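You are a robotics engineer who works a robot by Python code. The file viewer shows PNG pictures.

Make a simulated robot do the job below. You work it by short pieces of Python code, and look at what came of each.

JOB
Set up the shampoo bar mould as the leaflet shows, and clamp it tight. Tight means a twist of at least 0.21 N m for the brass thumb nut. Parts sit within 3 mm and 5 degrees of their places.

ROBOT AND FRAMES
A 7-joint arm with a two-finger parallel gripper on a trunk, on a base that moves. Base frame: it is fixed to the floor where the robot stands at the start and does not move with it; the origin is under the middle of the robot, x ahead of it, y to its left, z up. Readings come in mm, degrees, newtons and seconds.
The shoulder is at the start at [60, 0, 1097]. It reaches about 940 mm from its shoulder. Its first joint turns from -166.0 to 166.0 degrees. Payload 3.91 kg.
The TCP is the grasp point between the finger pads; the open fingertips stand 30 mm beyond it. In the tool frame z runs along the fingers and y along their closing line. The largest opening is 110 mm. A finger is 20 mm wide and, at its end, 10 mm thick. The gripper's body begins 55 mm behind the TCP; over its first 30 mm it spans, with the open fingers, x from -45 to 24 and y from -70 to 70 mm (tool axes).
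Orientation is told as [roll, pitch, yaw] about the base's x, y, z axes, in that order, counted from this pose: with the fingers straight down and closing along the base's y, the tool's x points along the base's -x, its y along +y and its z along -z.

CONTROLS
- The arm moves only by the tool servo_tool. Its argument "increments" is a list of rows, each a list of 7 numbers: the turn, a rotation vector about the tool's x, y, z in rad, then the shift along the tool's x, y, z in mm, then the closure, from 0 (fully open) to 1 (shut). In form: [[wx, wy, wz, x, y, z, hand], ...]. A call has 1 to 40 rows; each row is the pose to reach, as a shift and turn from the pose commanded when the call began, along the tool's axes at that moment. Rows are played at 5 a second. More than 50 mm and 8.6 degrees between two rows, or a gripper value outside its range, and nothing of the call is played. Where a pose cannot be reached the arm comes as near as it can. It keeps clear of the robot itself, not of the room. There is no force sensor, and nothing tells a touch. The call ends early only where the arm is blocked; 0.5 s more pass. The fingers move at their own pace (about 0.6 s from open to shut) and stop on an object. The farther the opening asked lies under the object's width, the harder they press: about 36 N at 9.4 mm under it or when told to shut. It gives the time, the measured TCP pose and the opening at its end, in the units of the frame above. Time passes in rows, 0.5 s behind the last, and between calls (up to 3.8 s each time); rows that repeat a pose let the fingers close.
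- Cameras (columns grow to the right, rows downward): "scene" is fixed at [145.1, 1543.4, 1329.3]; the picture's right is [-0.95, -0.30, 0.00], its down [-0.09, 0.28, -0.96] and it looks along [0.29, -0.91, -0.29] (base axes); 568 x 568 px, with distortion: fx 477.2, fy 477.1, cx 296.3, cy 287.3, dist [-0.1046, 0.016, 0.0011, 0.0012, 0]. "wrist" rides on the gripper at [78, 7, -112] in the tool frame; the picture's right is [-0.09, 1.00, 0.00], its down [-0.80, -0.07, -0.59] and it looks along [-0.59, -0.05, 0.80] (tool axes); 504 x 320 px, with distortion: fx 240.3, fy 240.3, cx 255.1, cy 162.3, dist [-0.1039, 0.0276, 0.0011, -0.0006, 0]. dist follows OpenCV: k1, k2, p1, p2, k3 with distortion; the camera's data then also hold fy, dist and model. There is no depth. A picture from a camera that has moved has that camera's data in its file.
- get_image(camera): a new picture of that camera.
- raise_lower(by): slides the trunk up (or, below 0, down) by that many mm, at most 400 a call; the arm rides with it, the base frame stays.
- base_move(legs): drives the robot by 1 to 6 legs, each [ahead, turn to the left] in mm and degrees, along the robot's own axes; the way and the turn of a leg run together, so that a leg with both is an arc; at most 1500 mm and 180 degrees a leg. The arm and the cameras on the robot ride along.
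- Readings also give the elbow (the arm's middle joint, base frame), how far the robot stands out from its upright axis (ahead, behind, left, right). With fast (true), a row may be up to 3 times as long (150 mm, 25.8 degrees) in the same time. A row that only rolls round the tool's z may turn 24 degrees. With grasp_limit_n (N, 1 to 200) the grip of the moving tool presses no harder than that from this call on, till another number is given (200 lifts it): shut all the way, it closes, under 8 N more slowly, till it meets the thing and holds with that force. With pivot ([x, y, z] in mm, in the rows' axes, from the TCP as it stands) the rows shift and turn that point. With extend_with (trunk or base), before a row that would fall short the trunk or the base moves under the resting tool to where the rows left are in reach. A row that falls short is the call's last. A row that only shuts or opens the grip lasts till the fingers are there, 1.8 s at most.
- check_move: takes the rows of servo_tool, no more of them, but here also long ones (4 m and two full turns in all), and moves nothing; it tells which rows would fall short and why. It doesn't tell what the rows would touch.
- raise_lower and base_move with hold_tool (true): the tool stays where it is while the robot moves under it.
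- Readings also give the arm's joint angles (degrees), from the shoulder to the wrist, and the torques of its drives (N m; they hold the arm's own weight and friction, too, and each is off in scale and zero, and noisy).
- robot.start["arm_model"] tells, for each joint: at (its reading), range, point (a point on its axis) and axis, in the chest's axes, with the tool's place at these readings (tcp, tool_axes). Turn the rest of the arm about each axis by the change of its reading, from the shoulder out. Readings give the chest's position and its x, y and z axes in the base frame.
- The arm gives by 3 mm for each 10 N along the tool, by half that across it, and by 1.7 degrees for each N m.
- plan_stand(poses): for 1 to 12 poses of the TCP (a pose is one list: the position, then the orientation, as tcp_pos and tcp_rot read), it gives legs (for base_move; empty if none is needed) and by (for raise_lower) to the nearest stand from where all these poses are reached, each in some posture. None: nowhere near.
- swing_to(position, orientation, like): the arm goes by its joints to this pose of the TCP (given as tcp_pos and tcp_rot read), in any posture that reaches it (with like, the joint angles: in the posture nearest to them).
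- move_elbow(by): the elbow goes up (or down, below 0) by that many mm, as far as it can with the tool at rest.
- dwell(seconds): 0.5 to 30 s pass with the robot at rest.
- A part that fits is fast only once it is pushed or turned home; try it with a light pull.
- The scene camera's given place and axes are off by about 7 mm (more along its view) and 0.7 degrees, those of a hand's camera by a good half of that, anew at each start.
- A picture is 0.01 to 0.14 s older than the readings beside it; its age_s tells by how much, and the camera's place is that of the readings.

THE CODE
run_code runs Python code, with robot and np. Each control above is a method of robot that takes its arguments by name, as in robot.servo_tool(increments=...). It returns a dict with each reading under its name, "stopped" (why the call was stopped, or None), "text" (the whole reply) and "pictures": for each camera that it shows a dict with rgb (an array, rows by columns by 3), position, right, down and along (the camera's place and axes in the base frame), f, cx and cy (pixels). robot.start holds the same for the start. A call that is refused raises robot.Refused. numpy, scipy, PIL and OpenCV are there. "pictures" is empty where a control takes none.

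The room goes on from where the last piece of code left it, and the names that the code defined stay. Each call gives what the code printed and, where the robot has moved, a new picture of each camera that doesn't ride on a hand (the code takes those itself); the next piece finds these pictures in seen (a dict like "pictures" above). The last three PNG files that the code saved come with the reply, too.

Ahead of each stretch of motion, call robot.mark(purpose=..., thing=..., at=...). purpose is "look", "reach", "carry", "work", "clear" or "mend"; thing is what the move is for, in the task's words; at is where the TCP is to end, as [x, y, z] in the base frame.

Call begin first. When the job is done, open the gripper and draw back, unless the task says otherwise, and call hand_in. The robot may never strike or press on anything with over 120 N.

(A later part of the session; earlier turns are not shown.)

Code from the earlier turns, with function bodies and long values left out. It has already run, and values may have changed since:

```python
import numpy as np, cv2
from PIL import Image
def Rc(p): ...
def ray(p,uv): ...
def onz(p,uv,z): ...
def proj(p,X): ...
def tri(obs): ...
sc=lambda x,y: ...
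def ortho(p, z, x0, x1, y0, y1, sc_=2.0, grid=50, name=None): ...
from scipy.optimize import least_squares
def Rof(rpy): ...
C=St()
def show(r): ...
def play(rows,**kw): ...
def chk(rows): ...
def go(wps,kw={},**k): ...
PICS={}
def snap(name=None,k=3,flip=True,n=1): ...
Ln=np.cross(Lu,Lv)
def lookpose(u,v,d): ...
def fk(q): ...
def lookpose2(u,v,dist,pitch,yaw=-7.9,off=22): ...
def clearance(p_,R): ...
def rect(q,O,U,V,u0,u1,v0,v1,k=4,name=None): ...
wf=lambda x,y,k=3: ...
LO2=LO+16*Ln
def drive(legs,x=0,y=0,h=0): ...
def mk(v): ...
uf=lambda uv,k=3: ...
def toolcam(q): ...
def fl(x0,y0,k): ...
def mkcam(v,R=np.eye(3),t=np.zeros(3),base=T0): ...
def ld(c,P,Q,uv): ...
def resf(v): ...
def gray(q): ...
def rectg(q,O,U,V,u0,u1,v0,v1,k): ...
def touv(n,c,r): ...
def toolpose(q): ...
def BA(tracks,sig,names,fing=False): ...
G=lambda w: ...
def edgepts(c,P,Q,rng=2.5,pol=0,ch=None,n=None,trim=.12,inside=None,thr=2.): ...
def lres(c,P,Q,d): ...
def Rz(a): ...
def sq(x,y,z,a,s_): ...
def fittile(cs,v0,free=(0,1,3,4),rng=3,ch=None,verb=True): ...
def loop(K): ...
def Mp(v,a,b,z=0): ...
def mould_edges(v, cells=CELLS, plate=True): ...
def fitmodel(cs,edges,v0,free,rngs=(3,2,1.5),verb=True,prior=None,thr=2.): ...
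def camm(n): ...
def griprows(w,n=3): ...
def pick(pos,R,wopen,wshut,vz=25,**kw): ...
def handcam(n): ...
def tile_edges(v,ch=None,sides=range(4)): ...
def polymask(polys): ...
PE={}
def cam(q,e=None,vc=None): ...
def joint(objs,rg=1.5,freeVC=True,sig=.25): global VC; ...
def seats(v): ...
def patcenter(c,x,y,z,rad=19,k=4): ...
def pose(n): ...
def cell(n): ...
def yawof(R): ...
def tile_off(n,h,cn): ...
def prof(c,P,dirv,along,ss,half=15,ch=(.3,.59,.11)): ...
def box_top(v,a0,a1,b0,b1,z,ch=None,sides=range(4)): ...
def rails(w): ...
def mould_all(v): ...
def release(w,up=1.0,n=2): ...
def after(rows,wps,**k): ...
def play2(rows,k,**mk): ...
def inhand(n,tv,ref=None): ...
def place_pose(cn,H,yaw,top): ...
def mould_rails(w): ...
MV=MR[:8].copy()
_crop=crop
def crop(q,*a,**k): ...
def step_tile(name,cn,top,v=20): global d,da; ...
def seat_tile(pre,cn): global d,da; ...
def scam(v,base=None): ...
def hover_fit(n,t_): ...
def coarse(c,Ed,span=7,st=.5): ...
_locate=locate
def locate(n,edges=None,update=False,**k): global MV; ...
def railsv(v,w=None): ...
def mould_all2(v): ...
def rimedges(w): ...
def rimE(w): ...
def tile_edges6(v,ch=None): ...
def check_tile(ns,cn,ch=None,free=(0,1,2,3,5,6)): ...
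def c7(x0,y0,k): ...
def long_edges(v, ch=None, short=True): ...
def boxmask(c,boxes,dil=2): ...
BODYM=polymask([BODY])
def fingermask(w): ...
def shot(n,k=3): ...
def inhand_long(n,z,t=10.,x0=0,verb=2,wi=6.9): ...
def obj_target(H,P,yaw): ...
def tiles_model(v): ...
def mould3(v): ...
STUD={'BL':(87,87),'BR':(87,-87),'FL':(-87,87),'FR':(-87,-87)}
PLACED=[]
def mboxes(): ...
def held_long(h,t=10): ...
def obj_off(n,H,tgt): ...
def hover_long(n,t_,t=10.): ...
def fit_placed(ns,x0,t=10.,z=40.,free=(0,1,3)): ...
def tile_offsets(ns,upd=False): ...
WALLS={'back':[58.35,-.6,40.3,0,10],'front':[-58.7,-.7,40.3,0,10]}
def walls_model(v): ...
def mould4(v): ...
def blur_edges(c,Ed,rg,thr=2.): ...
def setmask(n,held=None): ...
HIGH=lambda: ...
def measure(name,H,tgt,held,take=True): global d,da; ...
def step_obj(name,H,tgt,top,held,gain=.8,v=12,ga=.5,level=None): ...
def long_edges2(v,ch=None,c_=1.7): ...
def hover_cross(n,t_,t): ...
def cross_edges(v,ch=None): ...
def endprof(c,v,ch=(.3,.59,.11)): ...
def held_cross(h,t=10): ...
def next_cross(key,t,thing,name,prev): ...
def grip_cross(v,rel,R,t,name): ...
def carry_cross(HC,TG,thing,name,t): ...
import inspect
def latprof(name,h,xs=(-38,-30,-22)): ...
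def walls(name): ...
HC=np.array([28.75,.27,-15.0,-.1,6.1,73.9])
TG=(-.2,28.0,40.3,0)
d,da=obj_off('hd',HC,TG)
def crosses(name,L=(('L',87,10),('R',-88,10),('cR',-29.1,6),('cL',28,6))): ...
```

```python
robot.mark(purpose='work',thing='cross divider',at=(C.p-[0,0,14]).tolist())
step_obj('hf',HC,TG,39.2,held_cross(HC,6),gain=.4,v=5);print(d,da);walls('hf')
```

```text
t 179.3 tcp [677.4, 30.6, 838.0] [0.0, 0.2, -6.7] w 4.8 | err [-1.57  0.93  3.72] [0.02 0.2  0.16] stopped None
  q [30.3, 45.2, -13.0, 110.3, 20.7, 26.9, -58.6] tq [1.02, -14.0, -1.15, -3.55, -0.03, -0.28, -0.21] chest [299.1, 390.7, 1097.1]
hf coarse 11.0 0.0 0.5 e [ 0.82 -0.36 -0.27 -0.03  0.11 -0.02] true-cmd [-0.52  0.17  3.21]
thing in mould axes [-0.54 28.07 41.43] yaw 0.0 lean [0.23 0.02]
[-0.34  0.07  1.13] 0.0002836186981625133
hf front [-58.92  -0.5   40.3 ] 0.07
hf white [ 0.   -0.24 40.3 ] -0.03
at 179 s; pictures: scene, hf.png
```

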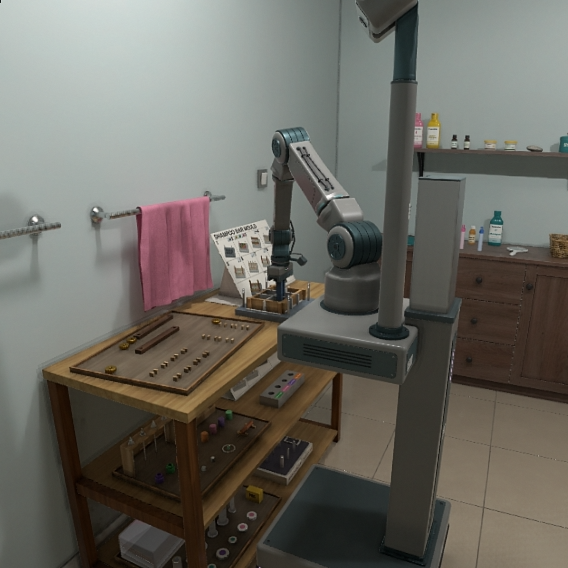

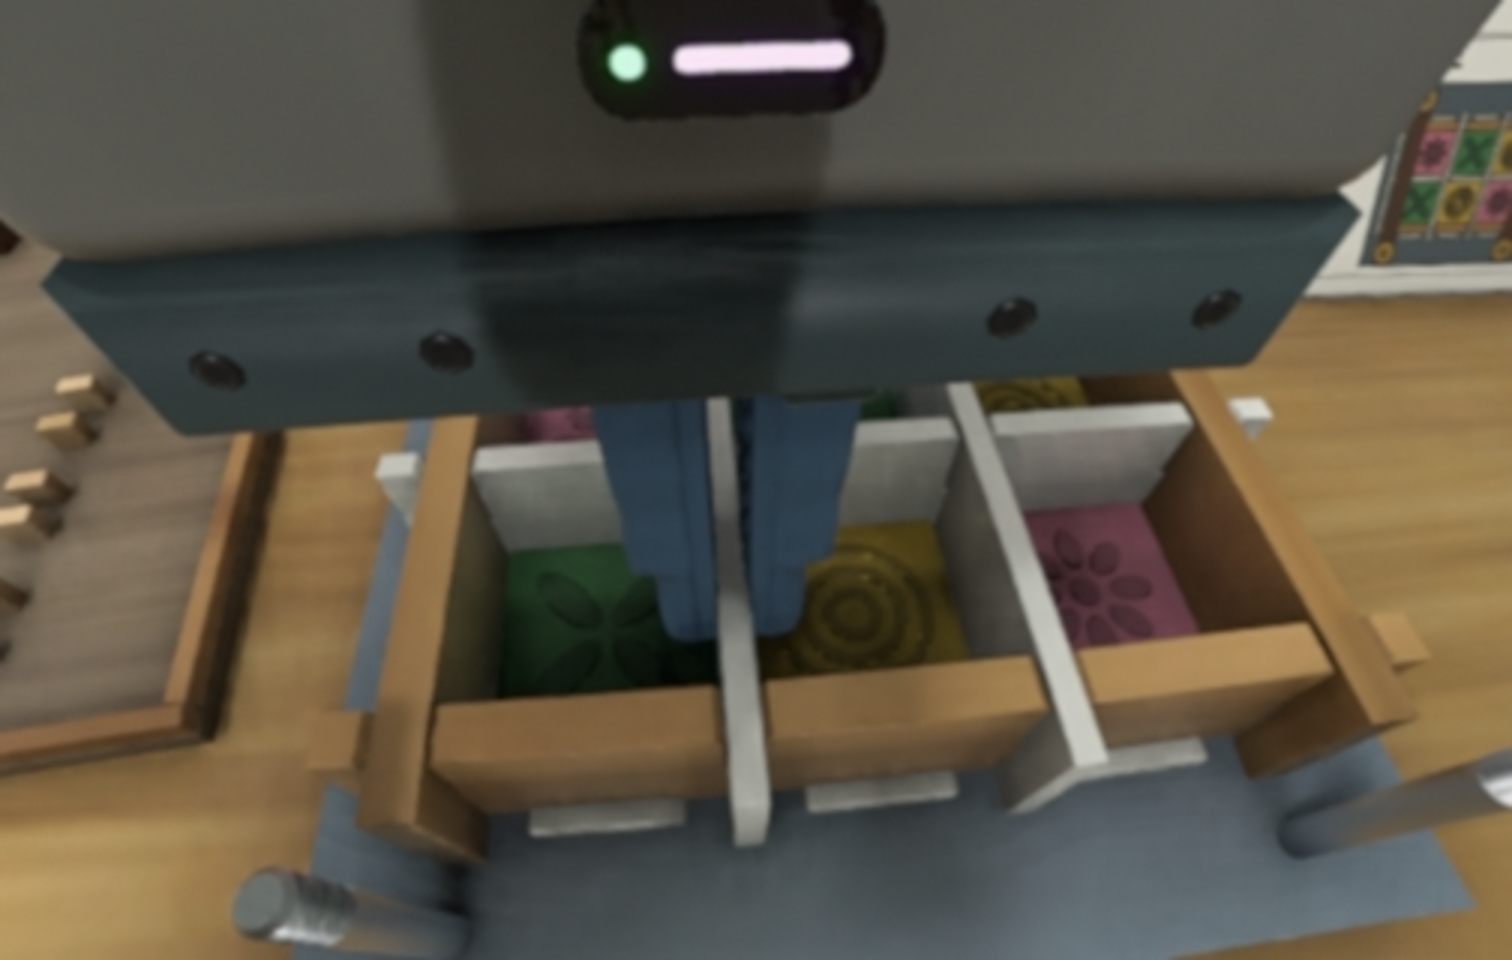

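```python
PLACED.append(((0,28.1,20),(74,3,20)));WALLS['cL']=[-.3,28.1,40.3,0,6]
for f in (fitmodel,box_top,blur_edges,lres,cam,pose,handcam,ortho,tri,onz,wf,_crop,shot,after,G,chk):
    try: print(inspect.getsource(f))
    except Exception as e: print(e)
print({k:(np.round(q['tcp']).tolist(),round(yawof(q['R']))) for k,q in PICS.items() if 'tcp' in q})
```

```text
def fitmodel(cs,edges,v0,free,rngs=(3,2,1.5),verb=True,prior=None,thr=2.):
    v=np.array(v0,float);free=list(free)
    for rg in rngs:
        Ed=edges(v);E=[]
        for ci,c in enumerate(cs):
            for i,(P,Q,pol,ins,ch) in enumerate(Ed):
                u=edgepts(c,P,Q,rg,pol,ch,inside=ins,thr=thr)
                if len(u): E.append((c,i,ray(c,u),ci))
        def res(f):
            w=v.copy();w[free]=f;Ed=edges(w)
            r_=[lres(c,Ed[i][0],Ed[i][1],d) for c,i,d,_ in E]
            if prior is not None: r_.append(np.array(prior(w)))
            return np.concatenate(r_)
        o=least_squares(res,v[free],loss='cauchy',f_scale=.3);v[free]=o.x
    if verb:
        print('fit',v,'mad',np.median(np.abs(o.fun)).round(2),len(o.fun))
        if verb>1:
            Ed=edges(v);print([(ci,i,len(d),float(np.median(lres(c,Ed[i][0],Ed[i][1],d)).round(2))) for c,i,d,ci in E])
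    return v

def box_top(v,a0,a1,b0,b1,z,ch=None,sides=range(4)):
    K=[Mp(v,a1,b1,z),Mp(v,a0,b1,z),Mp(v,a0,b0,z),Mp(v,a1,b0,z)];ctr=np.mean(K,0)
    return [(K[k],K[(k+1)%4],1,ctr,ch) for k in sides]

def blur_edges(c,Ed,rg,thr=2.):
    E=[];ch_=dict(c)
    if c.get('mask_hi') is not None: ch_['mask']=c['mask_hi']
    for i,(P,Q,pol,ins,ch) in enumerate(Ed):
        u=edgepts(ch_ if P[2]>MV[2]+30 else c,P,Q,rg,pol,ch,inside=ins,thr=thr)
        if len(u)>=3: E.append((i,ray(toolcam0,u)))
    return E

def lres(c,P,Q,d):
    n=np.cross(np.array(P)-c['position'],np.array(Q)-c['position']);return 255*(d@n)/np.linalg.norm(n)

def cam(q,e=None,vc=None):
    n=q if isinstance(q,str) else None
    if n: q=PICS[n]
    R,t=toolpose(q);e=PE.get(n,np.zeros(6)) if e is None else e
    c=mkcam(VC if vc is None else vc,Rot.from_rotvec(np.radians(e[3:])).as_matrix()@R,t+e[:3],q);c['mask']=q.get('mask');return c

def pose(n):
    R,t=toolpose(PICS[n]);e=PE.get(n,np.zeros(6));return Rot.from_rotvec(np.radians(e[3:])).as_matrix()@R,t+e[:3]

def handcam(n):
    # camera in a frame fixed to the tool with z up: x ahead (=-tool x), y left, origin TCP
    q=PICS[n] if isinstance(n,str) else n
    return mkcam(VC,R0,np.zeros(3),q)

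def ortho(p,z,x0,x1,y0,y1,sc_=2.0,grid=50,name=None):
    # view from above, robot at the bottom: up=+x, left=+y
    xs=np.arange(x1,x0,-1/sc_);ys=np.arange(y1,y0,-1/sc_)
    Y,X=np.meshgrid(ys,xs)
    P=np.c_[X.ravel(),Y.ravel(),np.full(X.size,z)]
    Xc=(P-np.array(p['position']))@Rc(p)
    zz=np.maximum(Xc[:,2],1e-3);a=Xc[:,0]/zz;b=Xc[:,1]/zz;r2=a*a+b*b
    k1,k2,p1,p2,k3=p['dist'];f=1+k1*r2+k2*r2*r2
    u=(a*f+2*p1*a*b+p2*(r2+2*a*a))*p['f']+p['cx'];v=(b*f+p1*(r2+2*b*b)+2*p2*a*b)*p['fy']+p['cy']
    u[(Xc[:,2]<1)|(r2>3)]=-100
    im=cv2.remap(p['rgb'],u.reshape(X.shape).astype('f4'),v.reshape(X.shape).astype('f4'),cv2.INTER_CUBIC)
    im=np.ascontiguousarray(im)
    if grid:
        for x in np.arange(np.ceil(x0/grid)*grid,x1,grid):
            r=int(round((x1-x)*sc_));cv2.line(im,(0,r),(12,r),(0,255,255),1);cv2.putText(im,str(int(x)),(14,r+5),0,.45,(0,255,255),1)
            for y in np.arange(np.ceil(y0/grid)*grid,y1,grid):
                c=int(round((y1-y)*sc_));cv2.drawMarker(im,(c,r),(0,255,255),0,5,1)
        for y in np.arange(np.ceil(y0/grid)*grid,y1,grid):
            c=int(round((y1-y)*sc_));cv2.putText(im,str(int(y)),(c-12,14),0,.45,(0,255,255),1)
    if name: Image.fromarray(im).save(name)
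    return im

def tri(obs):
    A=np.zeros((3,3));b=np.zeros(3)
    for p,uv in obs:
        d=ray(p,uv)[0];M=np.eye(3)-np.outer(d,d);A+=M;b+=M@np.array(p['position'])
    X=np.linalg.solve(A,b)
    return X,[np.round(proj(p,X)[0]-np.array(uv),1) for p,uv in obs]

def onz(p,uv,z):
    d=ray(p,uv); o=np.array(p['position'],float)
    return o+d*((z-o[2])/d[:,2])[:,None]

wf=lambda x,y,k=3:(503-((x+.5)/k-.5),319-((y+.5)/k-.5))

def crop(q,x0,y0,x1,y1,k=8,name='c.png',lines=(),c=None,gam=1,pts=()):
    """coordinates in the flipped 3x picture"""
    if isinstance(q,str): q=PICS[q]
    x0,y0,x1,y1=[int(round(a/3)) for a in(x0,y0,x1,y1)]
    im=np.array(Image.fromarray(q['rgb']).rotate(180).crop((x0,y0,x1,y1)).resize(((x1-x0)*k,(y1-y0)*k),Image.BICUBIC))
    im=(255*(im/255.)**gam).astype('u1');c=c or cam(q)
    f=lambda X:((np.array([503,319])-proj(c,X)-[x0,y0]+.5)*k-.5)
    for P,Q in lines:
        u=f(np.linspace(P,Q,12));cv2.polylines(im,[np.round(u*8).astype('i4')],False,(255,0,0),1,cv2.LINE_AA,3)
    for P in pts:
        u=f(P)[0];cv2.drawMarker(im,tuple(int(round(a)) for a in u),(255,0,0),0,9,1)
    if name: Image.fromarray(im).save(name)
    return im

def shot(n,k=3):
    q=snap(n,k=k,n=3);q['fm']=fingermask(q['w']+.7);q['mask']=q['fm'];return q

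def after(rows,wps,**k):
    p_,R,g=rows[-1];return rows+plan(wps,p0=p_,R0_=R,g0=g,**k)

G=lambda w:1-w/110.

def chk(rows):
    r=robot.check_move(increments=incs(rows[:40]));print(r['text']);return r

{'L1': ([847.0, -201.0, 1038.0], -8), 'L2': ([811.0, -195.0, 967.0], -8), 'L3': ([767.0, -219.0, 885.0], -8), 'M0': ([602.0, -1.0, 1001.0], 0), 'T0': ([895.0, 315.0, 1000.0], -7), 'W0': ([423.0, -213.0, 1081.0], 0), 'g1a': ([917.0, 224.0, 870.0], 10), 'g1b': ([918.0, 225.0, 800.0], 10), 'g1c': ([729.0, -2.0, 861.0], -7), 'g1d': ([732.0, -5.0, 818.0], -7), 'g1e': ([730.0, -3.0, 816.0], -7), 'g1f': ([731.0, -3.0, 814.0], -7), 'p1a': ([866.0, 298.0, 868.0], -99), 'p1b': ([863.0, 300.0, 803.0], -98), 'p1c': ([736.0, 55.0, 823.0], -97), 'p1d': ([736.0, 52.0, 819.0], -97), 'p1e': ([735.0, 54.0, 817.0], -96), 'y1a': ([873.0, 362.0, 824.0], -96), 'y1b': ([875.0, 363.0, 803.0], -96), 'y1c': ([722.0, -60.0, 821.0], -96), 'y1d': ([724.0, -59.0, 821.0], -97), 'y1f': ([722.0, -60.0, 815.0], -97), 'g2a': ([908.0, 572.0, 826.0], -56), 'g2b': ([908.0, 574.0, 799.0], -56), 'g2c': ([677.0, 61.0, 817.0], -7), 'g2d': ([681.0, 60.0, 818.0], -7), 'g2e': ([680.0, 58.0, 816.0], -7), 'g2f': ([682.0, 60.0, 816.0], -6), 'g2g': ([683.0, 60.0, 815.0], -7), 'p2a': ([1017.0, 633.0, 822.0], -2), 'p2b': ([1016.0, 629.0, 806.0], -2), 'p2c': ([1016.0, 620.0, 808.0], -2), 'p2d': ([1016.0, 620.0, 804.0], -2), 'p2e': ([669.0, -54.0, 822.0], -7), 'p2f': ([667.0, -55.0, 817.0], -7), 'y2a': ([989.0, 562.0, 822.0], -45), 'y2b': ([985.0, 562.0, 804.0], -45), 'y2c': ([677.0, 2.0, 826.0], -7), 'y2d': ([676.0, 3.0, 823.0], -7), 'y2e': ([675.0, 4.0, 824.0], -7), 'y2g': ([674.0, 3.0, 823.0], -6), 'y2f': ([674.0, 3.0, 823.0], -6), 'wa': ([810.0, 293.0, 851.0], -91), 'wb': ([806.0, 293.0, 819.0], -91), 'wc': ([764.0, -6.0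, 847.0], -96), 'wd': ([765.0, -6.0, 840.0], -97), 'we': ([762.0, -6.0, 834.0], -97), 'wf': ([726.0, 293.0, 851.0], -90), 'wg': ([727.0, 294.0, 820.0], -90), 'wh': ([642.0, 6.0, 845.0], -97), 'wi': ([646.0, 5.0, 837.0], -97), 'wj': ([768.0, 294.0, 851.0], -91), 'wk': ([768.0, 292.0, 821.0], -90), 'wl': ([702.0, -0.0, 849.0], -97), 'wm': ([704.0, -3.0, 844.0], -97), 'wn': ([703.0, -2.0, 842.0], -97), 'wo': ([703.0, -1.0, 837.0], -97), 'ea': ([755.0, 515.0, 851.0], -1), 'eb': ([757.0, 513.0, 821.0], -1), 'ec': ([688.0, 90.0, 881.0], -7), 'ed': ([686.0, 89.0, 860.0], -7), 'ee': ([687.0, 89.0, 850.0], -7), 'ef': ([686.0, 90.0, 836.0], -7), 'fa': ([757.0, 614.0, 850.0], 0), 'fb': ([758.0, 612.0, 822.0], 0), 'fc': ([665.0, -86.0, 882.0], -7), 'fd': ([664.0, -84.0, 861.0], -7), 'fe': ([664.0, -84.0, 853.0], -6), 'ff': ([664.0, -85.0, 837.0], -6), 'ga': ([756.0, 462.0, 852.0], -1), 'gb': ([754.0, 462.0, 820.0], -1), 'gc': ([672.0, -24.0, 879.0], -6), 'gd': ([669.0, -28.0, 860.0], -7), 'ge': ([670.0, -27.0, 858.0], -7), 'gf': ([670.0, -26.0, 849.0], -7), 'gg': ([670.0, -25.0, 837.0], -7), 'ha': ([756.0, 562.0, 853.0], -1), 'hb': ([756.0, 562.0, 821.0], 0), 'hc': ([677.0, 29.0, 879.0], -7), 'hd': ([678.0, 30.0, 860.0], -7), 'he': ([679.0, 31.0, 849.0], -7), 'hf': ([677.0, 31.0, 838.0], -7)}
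at 179 s; pictures: none, as the robot has not moved
```

```python
ims=[ortho(cam(n),777,800,1100,170,680,2.0) for n in ('T0','wa','wf','wj')]
Image.fromarray(np.vstack([np.hstack(ims[:2]),np.hstack(ims[2:])])).save('c.png')
ims=[ortho(cam(n),777,800,1100,170,680,2.0) for n in ('p1a','y1a','g2a','y2a')]
Image.fromarray(np.vstack([np.hstack(ims[:2]),np.hstack(ims[2:])])).save('c2.png')
q=PICS['T0'];Image.fromarray(q['rgb']).resize((1512,960),Image.BICUBIC).rotate(180).save('c3.png')
```

```text
at 179 s; pictures: c3.png
```

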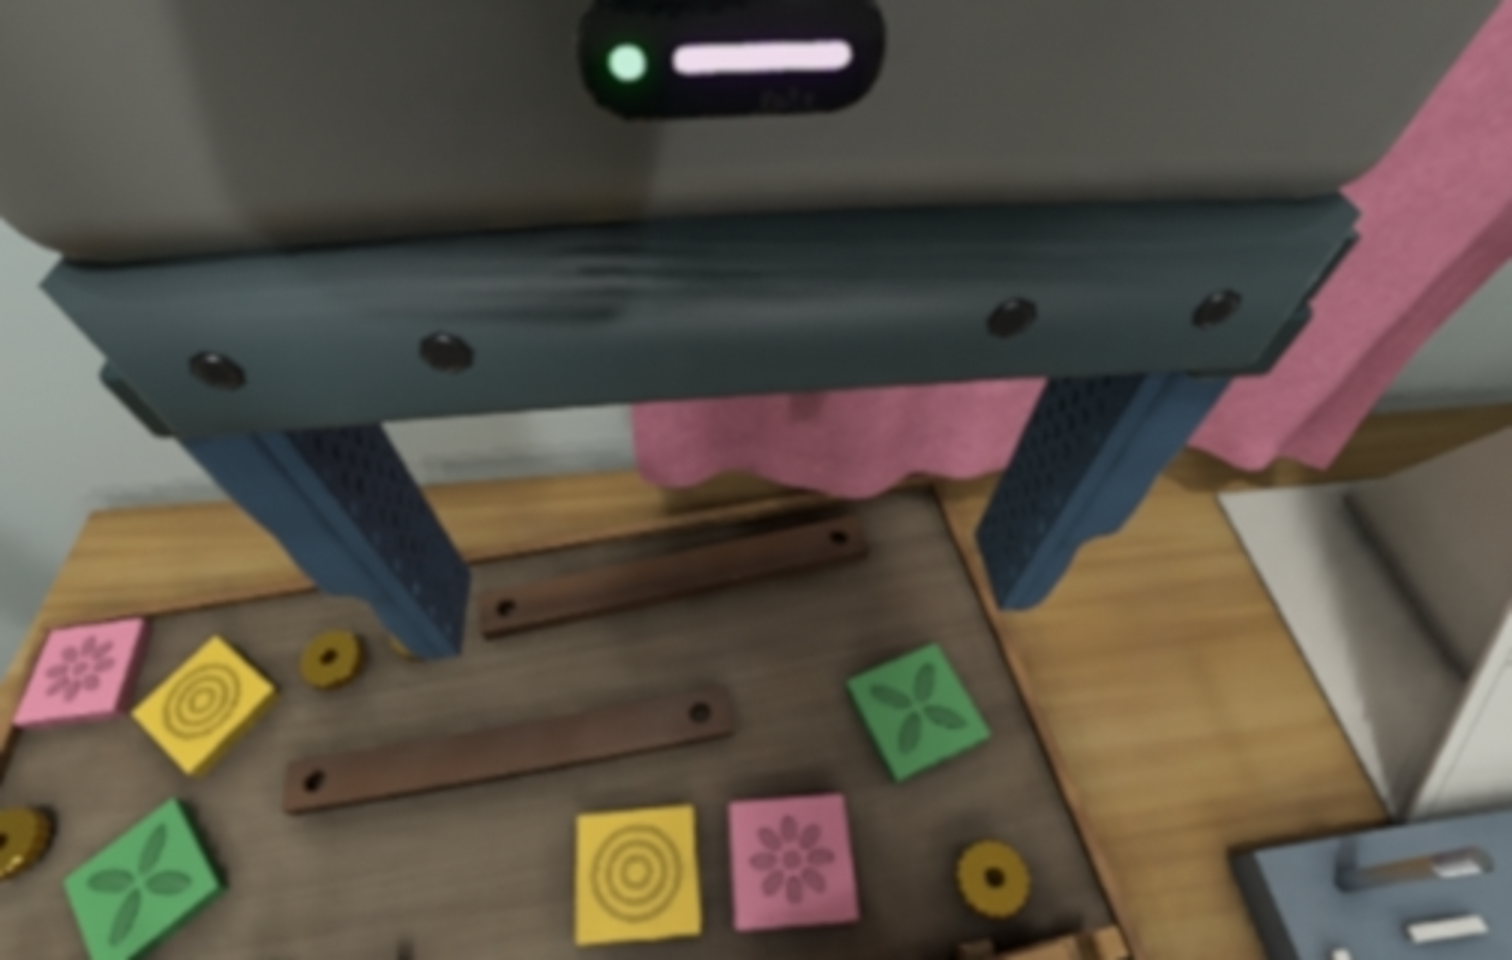

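View /c.png

```text
The path /c.png does not exist. Please provide a valid path.
```

```python
import os;print(os.getcwd())
ims=[ortho(cam(n),777,800,1100,170,680,1.5) for n in ('T0','wa','wf','wj','p1a','y1a','g2a','y2a')]
Image.fromarray(np.vstack([np.hstack(ims[:2]),np.hstack(ims[2:4])])).save('o1.png')
Image.fromarray(np.vstack([np.hstack(ims[4:6]),np.hstack(ims[6:])])).save('o2.png')
```

```text
/workdir/runs/start0
at 179 s; pictures: o1.png, o2.png
```

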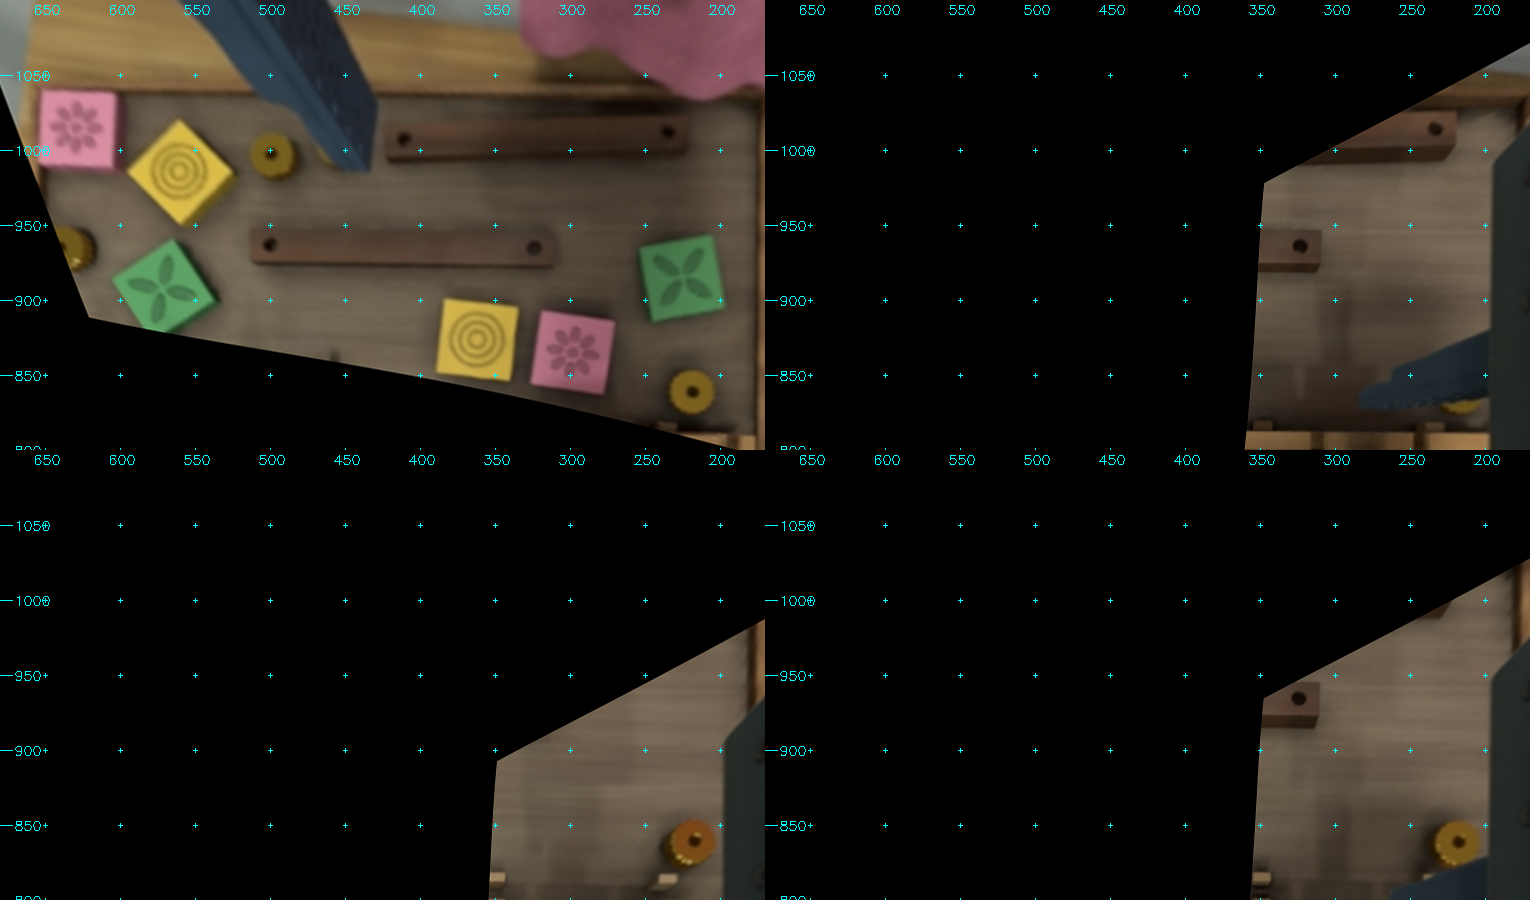

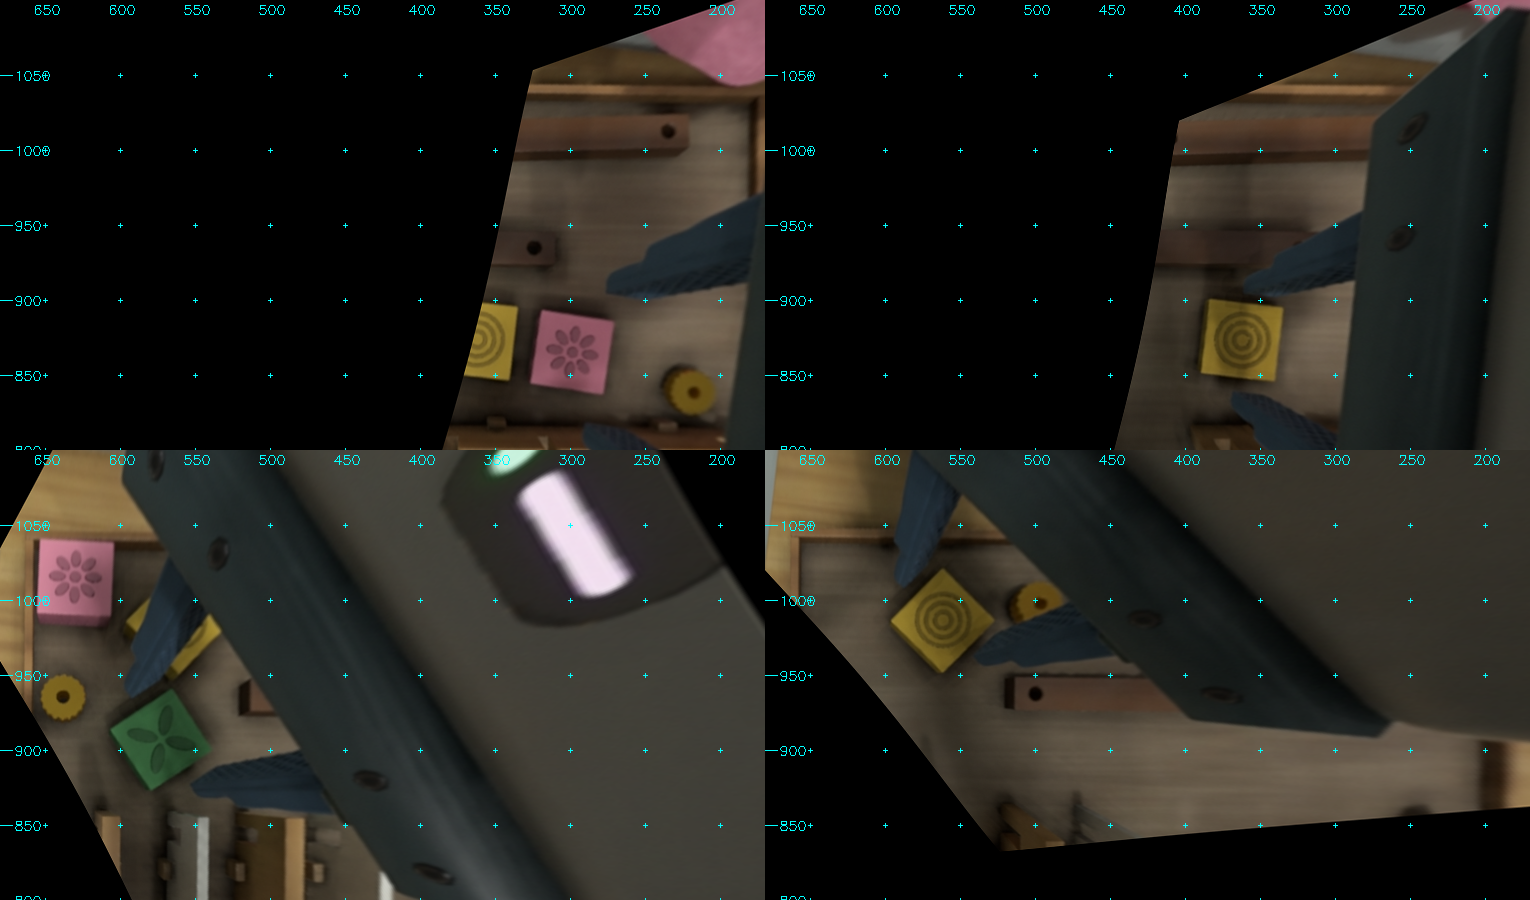

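```python
print(Rz(-MV[3])@(LO2-MV[:3]),Ln)
def gam_(im,g=.6): return (255*(im/255.)**g).astype('u1')
a=[gam_(ortho(cam(n),777.5,915,960,300,345,8,grid=10)) for n in ('T0','p1a','wa','wj')]
b=[gam_(ortho(cam(n),777.5,915,960,480,525,8,grid=10)) for n in ('T0','y2a','y2b','g2a')]
c_=[gam_(ortho(cam(n),777.5,990,1035,212,257,8,grid=10)) for n in ('T0','p1a','wa','g1a')]
Image.fromarray(np.vstack([np.hstack(a),np.hstack(b),np.hstack(c_)])).save('o3.png')
s=robot.get_image(camera='scene')['pictures']['scene']
Image.fromarray(s['rgb']).crop((60,170,340,420)).resize((1400,1250),Image.BICUBIC).save('o4.png')
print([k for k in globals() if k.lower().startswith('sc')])
```

```text
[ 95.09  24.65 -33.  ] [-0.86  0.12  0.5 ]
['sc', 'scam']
at 179 s; pictures: o3.png, o4.png
```

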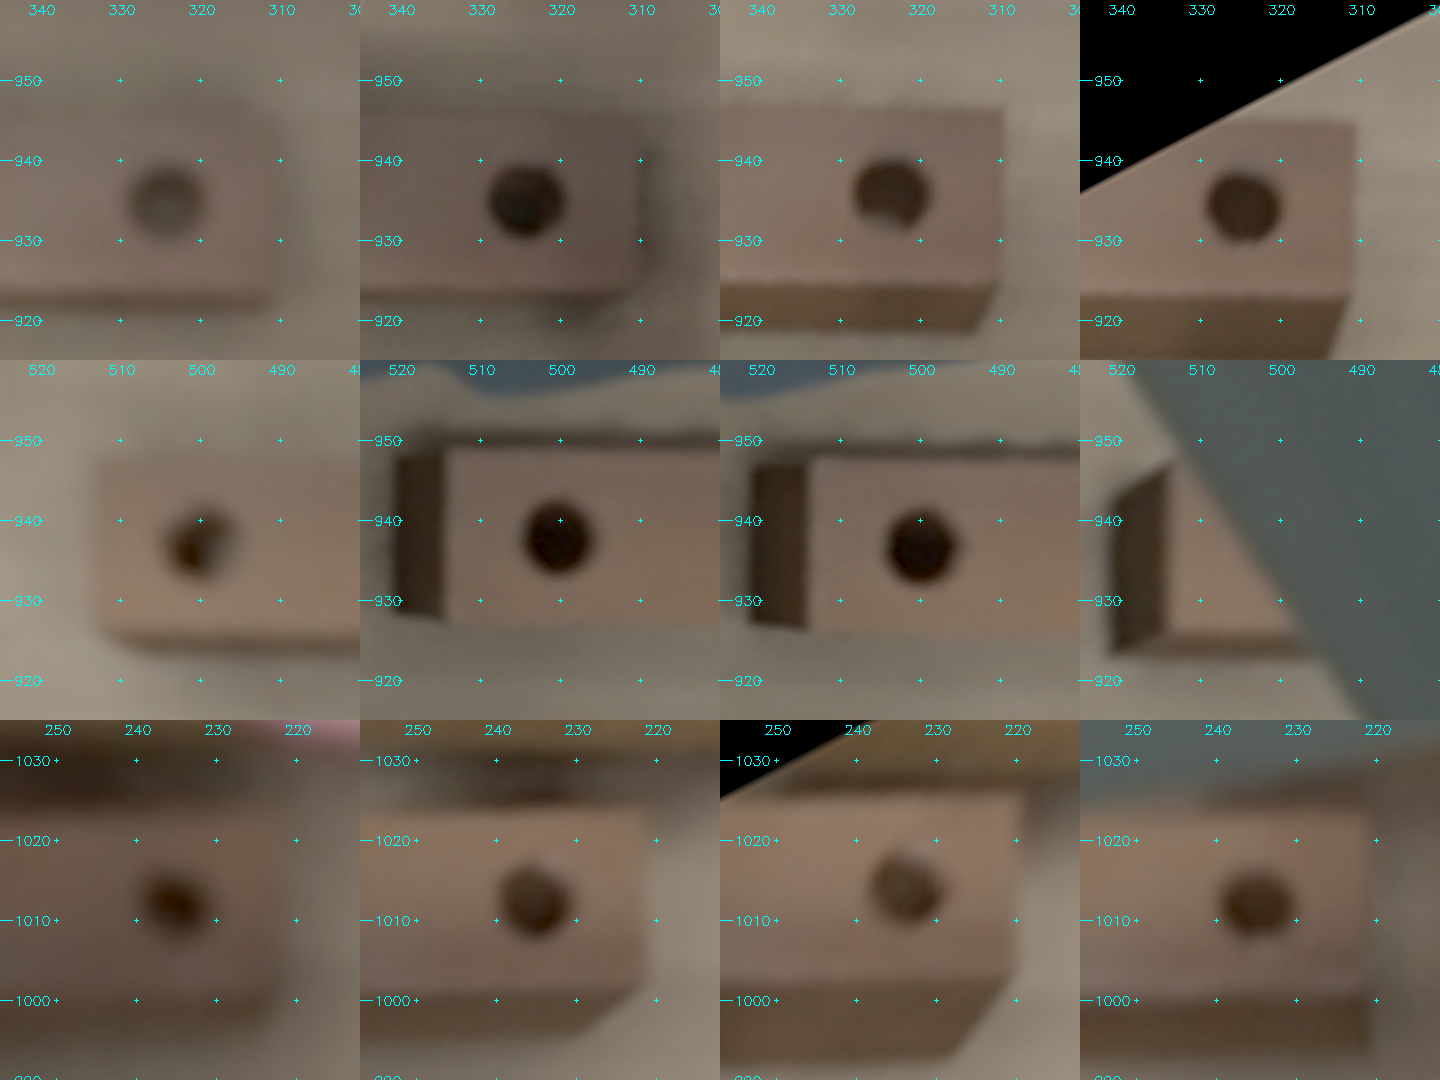

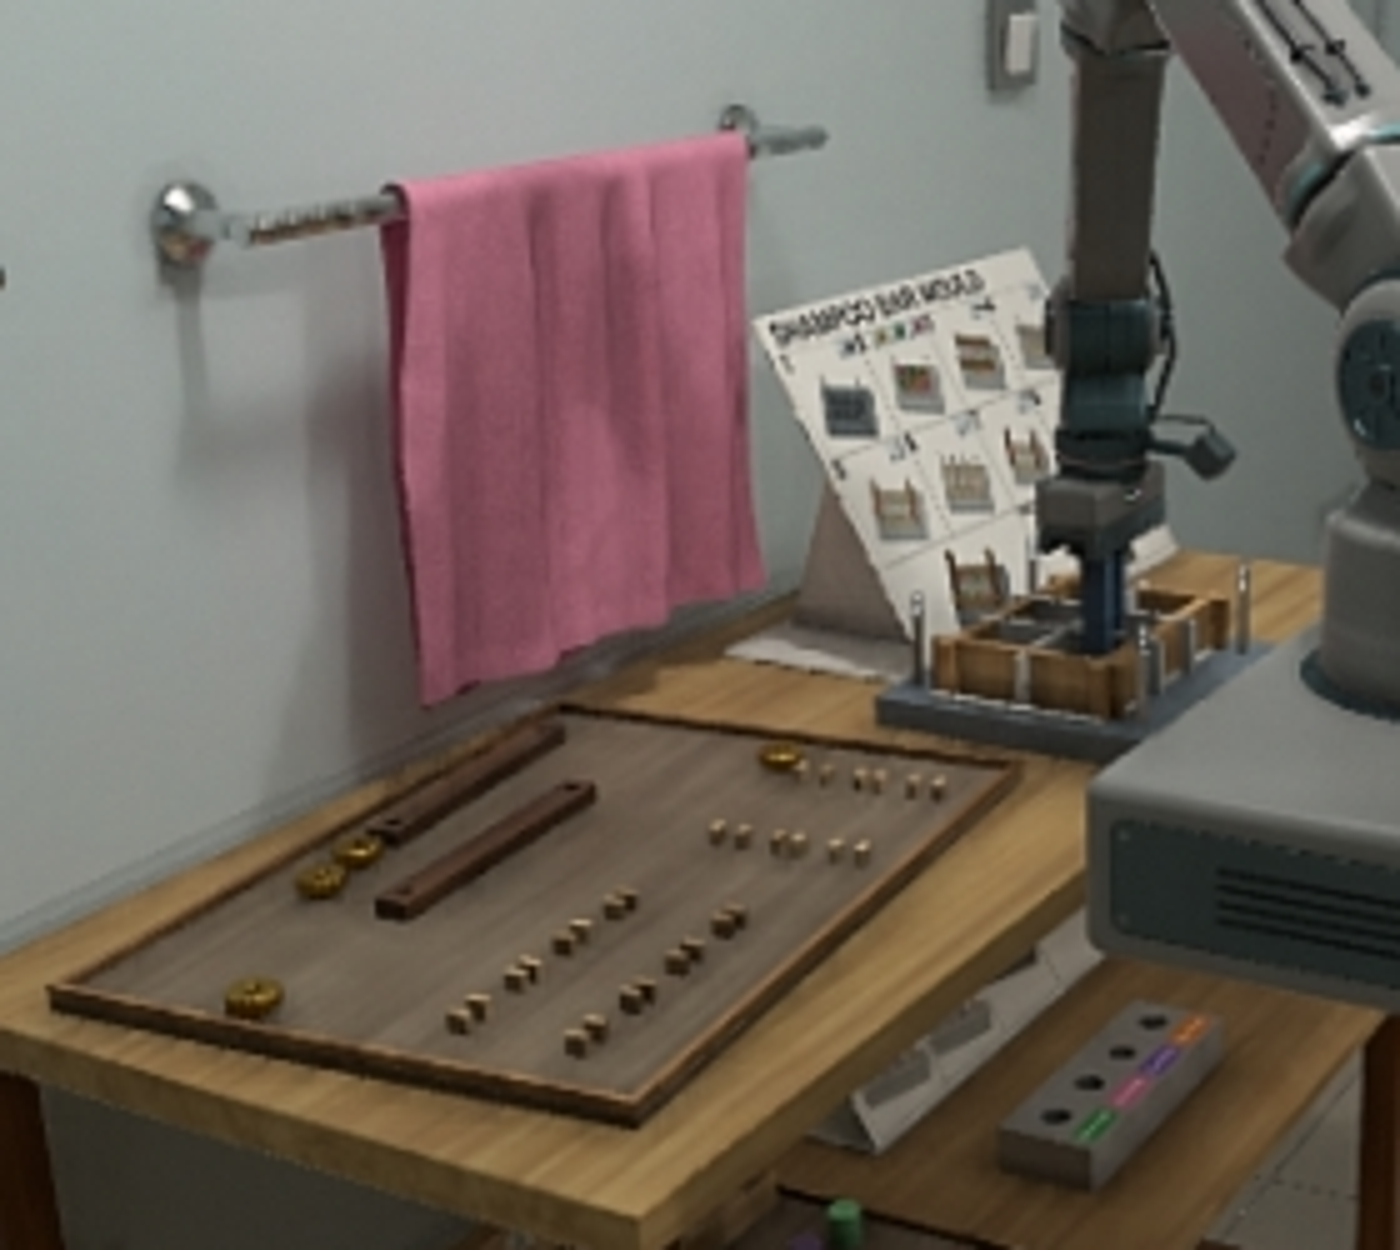

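```python
print(type(sc),type(scam))
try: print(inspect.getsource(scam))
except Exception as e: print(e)
S_=scam() if callable(scam) and scam.__code__.co_argcount==0 else None
print(sc.keys() if isinstance(sc,dict) else sc)
```

```text
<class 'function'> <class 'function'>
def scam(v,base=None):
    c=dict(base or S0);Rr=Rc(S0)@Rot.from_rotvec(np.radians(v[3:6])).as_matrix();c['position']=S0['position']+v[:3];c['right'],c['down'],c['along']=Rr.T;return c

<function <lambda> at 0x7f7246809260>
at 179 s; pictures: none, as the robot has not moved
```

```python
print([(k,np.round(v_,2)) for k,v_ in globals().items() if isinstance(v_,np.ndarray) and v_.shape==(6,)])
# calibrate the scene camera on known points (pixels from the 5x crop)
sp=lambda x,y:(60+(x+.5)/5-.5,170+(y+.5)/5-.5)
KP=[((937.3,500.3,777.5),sp(407,889)),((935,324.3,777.5),sp(571,787)),((1007.3,410.7,777.5),sp(396,822)),((839,218.5,777),sp(782,752)),((936,638,777),sp(255,990)),((998,499.5,777),sp(322,876))]
o=least_squares(lambda v:np.r_[np.concatenate([proj(scam(v),np.array(P,float))[0]-u for P,u in KP])/.4,v[:3]/7,v[3:]/.7],np.zeros(6));SV=o.x;SC=scam(SV);print(SV,o.fun[:12].round(1))
X,e=tri([(SC,sp(428,707)),(cam('T0'),wf(655,484))]);print('towel corner',X,e)
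X2,e=tri([(SC,sp(765,585)),(cam('T0'),wf(1327,468))]);print('towel right corner',X2,e)
def onx(c,u,x):
    d_=ray(c,u)[0];o_=np.array(c['position']);return o_+d_*(x-o_[0])/d_[0]
for x in (1020,1040,1060): print(x,'rail end',onx(SC,sp(232,230),x),'rail at towel',onx(SC,sp(395,207),x),'towel left mid',onx(SC,sp(405,450),x),'far end',onx(SC,sp(820,138),x-40))
```

```text
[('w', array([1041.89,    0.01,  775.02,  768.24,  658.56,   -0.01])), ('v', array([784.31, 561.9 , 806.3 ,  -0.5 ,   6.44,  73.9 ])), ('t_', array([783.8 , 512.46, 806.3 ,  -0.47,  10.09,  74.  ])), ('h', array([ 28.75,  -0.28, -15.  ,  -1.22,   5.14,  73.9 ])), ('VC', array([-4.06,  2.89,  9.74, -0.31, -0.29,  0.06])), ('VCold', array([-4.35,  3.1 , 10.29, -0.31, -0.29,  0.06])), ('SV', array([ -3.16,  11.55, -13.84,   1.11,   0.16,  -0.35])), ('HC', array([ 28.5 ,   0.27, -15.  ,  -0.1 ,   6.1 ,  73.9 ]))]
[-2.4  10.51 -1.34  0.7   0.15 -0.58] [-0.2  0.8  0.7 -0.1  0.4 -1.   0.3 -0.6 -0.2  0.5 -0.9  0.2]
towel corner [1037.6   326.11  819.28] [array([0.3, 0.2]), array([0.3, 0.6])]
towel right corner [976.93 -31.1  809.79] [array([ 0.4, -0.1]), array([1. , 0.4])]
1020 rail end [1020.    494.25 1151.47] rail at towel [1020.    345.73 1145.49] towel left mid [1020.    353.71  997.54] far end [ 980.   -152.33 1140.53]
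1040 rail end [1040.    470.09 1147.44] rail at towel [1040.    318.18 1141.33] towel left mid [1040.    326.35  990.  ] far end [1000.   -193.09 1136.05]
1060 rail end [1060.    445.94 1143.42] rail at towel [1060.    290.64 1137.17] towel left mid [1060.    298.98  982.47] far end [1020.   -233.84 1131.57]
at 179 s; pictures: none, as the robot has not moved
```

```python
def mortho(c,a0,b0,z,half=10,k=9,g=.7,circ=None,frame=None):
    s=np.arange(half,-half,-1/k)-.5/k;B,A=np.meshgrid(s,s)
    fr=MV if frame is None else frame
    P=(Rz(fr[3])@np.array([A.ravel()+a0,B.ravel()+b0,np.full(A.size,z)])).T+fr[:3]
    u=proj(c,P);Z=((P-c['position'])@Rc(c));u[(Z[:,2]<5)|(np.hypot(Z[:,0],Z[:,1])>1.7*Z[:,2])]=-50
    im=cv2.remap(c['rgb'],u[:,0].reshape(A.shape).astype('f4'),u[:,1].reshape(A.shape).astype('f4'),cv2.INTER_CUBIC)
    im=np.ascontiguousarray(gam_(im,g));m=(len(s)-1)/2
    for r_ in (circ or ()): cv2.circle(im,(int(m*8),int(m*8)),int(r_*k*8),(255,0,0),1,cv2.LINE_AA,3)
    return im
def label(im,t): cv2.putText(im,t,(2,14),0,.5,(0,255,255),1);return im
def sheet(ims,n,name):
    ims=list(ims)+[np.zeros_like(ims[0])]*(-len(ims)%n)
    Image.fromarray(np.vstack([np.hstack(ims[i:i+n]) for i in range(0,len(ims),n)])).save(name)
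for n in ('gc','gd','ge','hc'): locate(n,mould4) if n=='hc' else None
L=[(n,-88,-87.7) for n in ('fc','fd','fe','ff','gc','gf','gg','hc')]+[(n,-88,87.7) for n in ('ec','ed','ee','ef','hc','hd','he','hf')]
sheet([label(mortho(cam(n),a,b,75,circ=(4,)),n) for n,a,b in L],8,'o5.png')
# which pictures see the back studs
for k,(a,b) in STUD.items():
    P=Mp(MV,a,b,75);o_=[]
    for n,q in PICS.items():
        if 'tcp' not in q or np.linalg.norm(q['tcp'][:2]-MV[:2])>330: continue
        c=cam(n);u=proj(c,P)[0];Z=(P-c['position'])@Rc(c)
        if Z[2]>20 and np.hypot(*Z[:2])<1.5*Z[2] and 5<u[0]<498 and 3<u[1]<315 and not q.get('fm',BODYM)[int(u[1]),int(u[0])]: o_.append((n,int(Z[2])))
    print(k,o_)
```

```text
hc coarse 10.1 0.5 0.0 e [ 0.7  -0.17  0.26 -0.05  0.06  0.03] true-cmd [-1.02 -0.58 45.93]
BL [('p1c', 80), ('p1d', 76), ('p1e', 75)]
BR [('L3', 129)]
FL [('M0', 252), ('g2c', 62), ('g2d', 59), ('g2e', 59), ('g2f', 57), ('g2g', 55), ('ec', 111), ('ed', 93), ('ee', 85), ('ef', 75), ('gc', 104), ('hc', 107), ('hd', 91), ('he', 83), ('hf', 73)]
FR [('M0', 250), ('p2e', 65), ('p2f', 62), ('fc', 111), ('fd', 94), ('fe', 87), ('ff', 76), ('gc', 113), ('gd', 98), ('ge', 99), ('gf', 89), ('gg', 79), ('hc', 117)]
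at 179 s; pictures: o5.png
```

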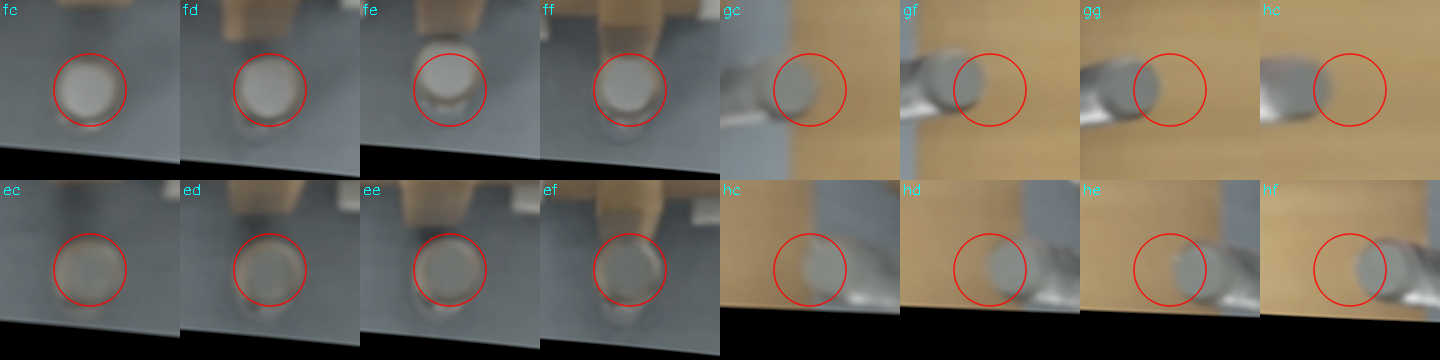

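```python
out=[]
for z in (67,68.5):
    out+=[label(mortho(cam(n),a,b,z,circ=(4,)),n+' %g'%z) for n,a,b in L]
sheet(out,8,'o6.png')
```

```text
at 179 s; pictures: o6.png
```

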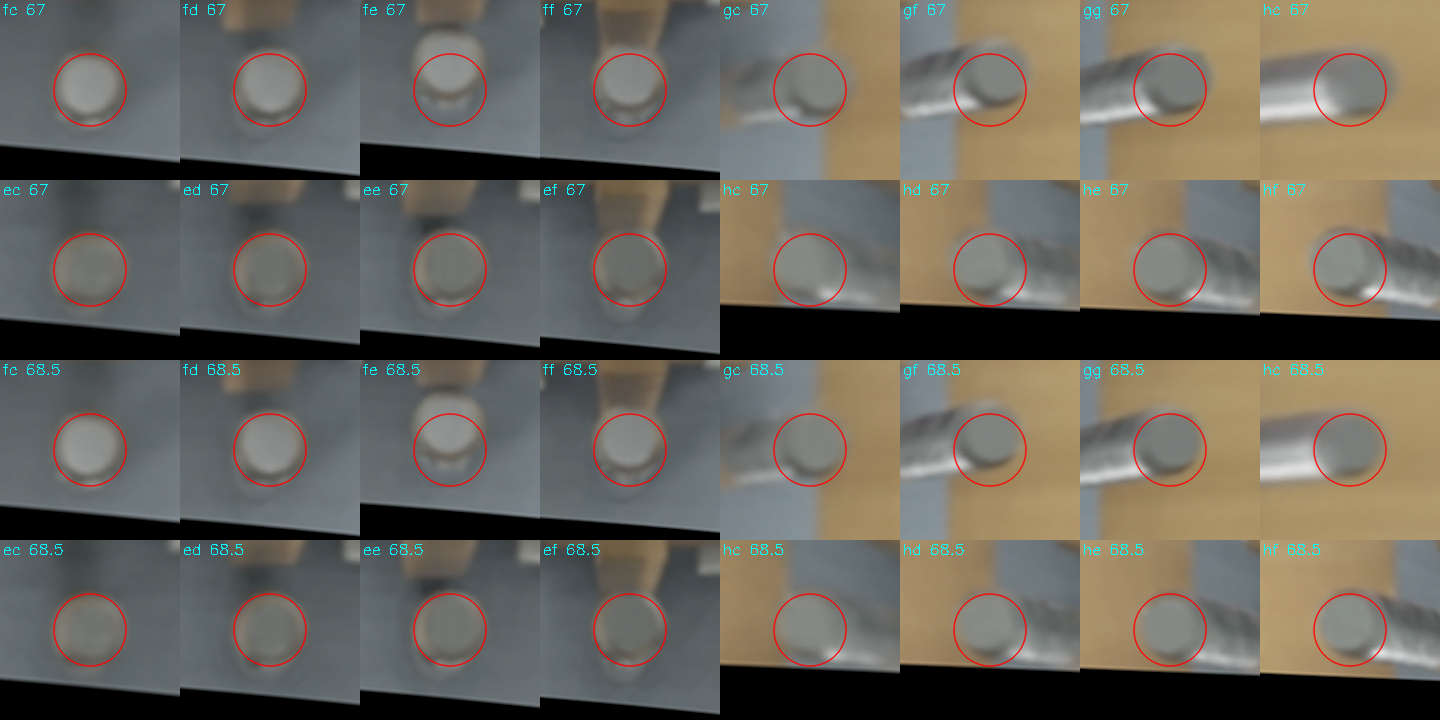

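```python
STUD={'BL':(87.8,87.7),'BR':(87.8,-87.7),'FL':(-87.7,87.7),'FR':(-87.7,-87.7)};ZS=68.5
def mboxes(): return [(Mp(MV,*c_),Rz(MV[3]),hs) for c_,hs in PLACED]+[(Mp(MV,a,b,35),Rz(MV[3]),(4.5,4.5,35)) for a,b in STUD.values()]
BAR={'near':np.array([936.2,412.3,777.5,-90.75]),'far':np.array([1009.7,322.8,777.5,-88.45])}
robot.mark(purpose='clear',thing='cross divider',at=(C.p+[0,0,65]).tolist())
p1=C.p+[0,0,2.8]
rows=[(p1,C.R,C.g)]+[(p1,C.R,G(18))]*2
b=BAR['near'];Rp=Rof([0,0,b[3]]);g_=b[:3]+Rz(b[3])@[-30,0,0]+[0,0,0]
rows=after(rows,[(p1+[0,0,30],None,None,25),(p1+[4,8,62],None,None),([g_[0]-30,g_[1]-50,885],Rp,G(38)),([g_[0],g_[1],850],Rp,None),([g_[0],g_[1],820],Rp,None,25)])
print(len(rows));chk(rows)
robot.mark(purpose='reach',thing='clamp bar',at=[g_[0],g_[1],801])
play(rows);shot('ia')
```

```text
21
every row is in reach
t 184.1 tcp [934.5, 440.2, 820.7] [0.0, 0.1, -91.0] w 37.9 | err [-2.09 -2.1   0.7 ] [ 0.1  -0.   -0.25] stopped None
  q [-34.9, 61.5, -34.3, 86.8, 43.8, 45.8, 66.9] tq [0.94, -22.64, -4.8, -5.09, 0.04, -0.07, -0.15] chest [299.2, 390.1, 1096.3]
at 184 s; pictures: scene, ia.png
```

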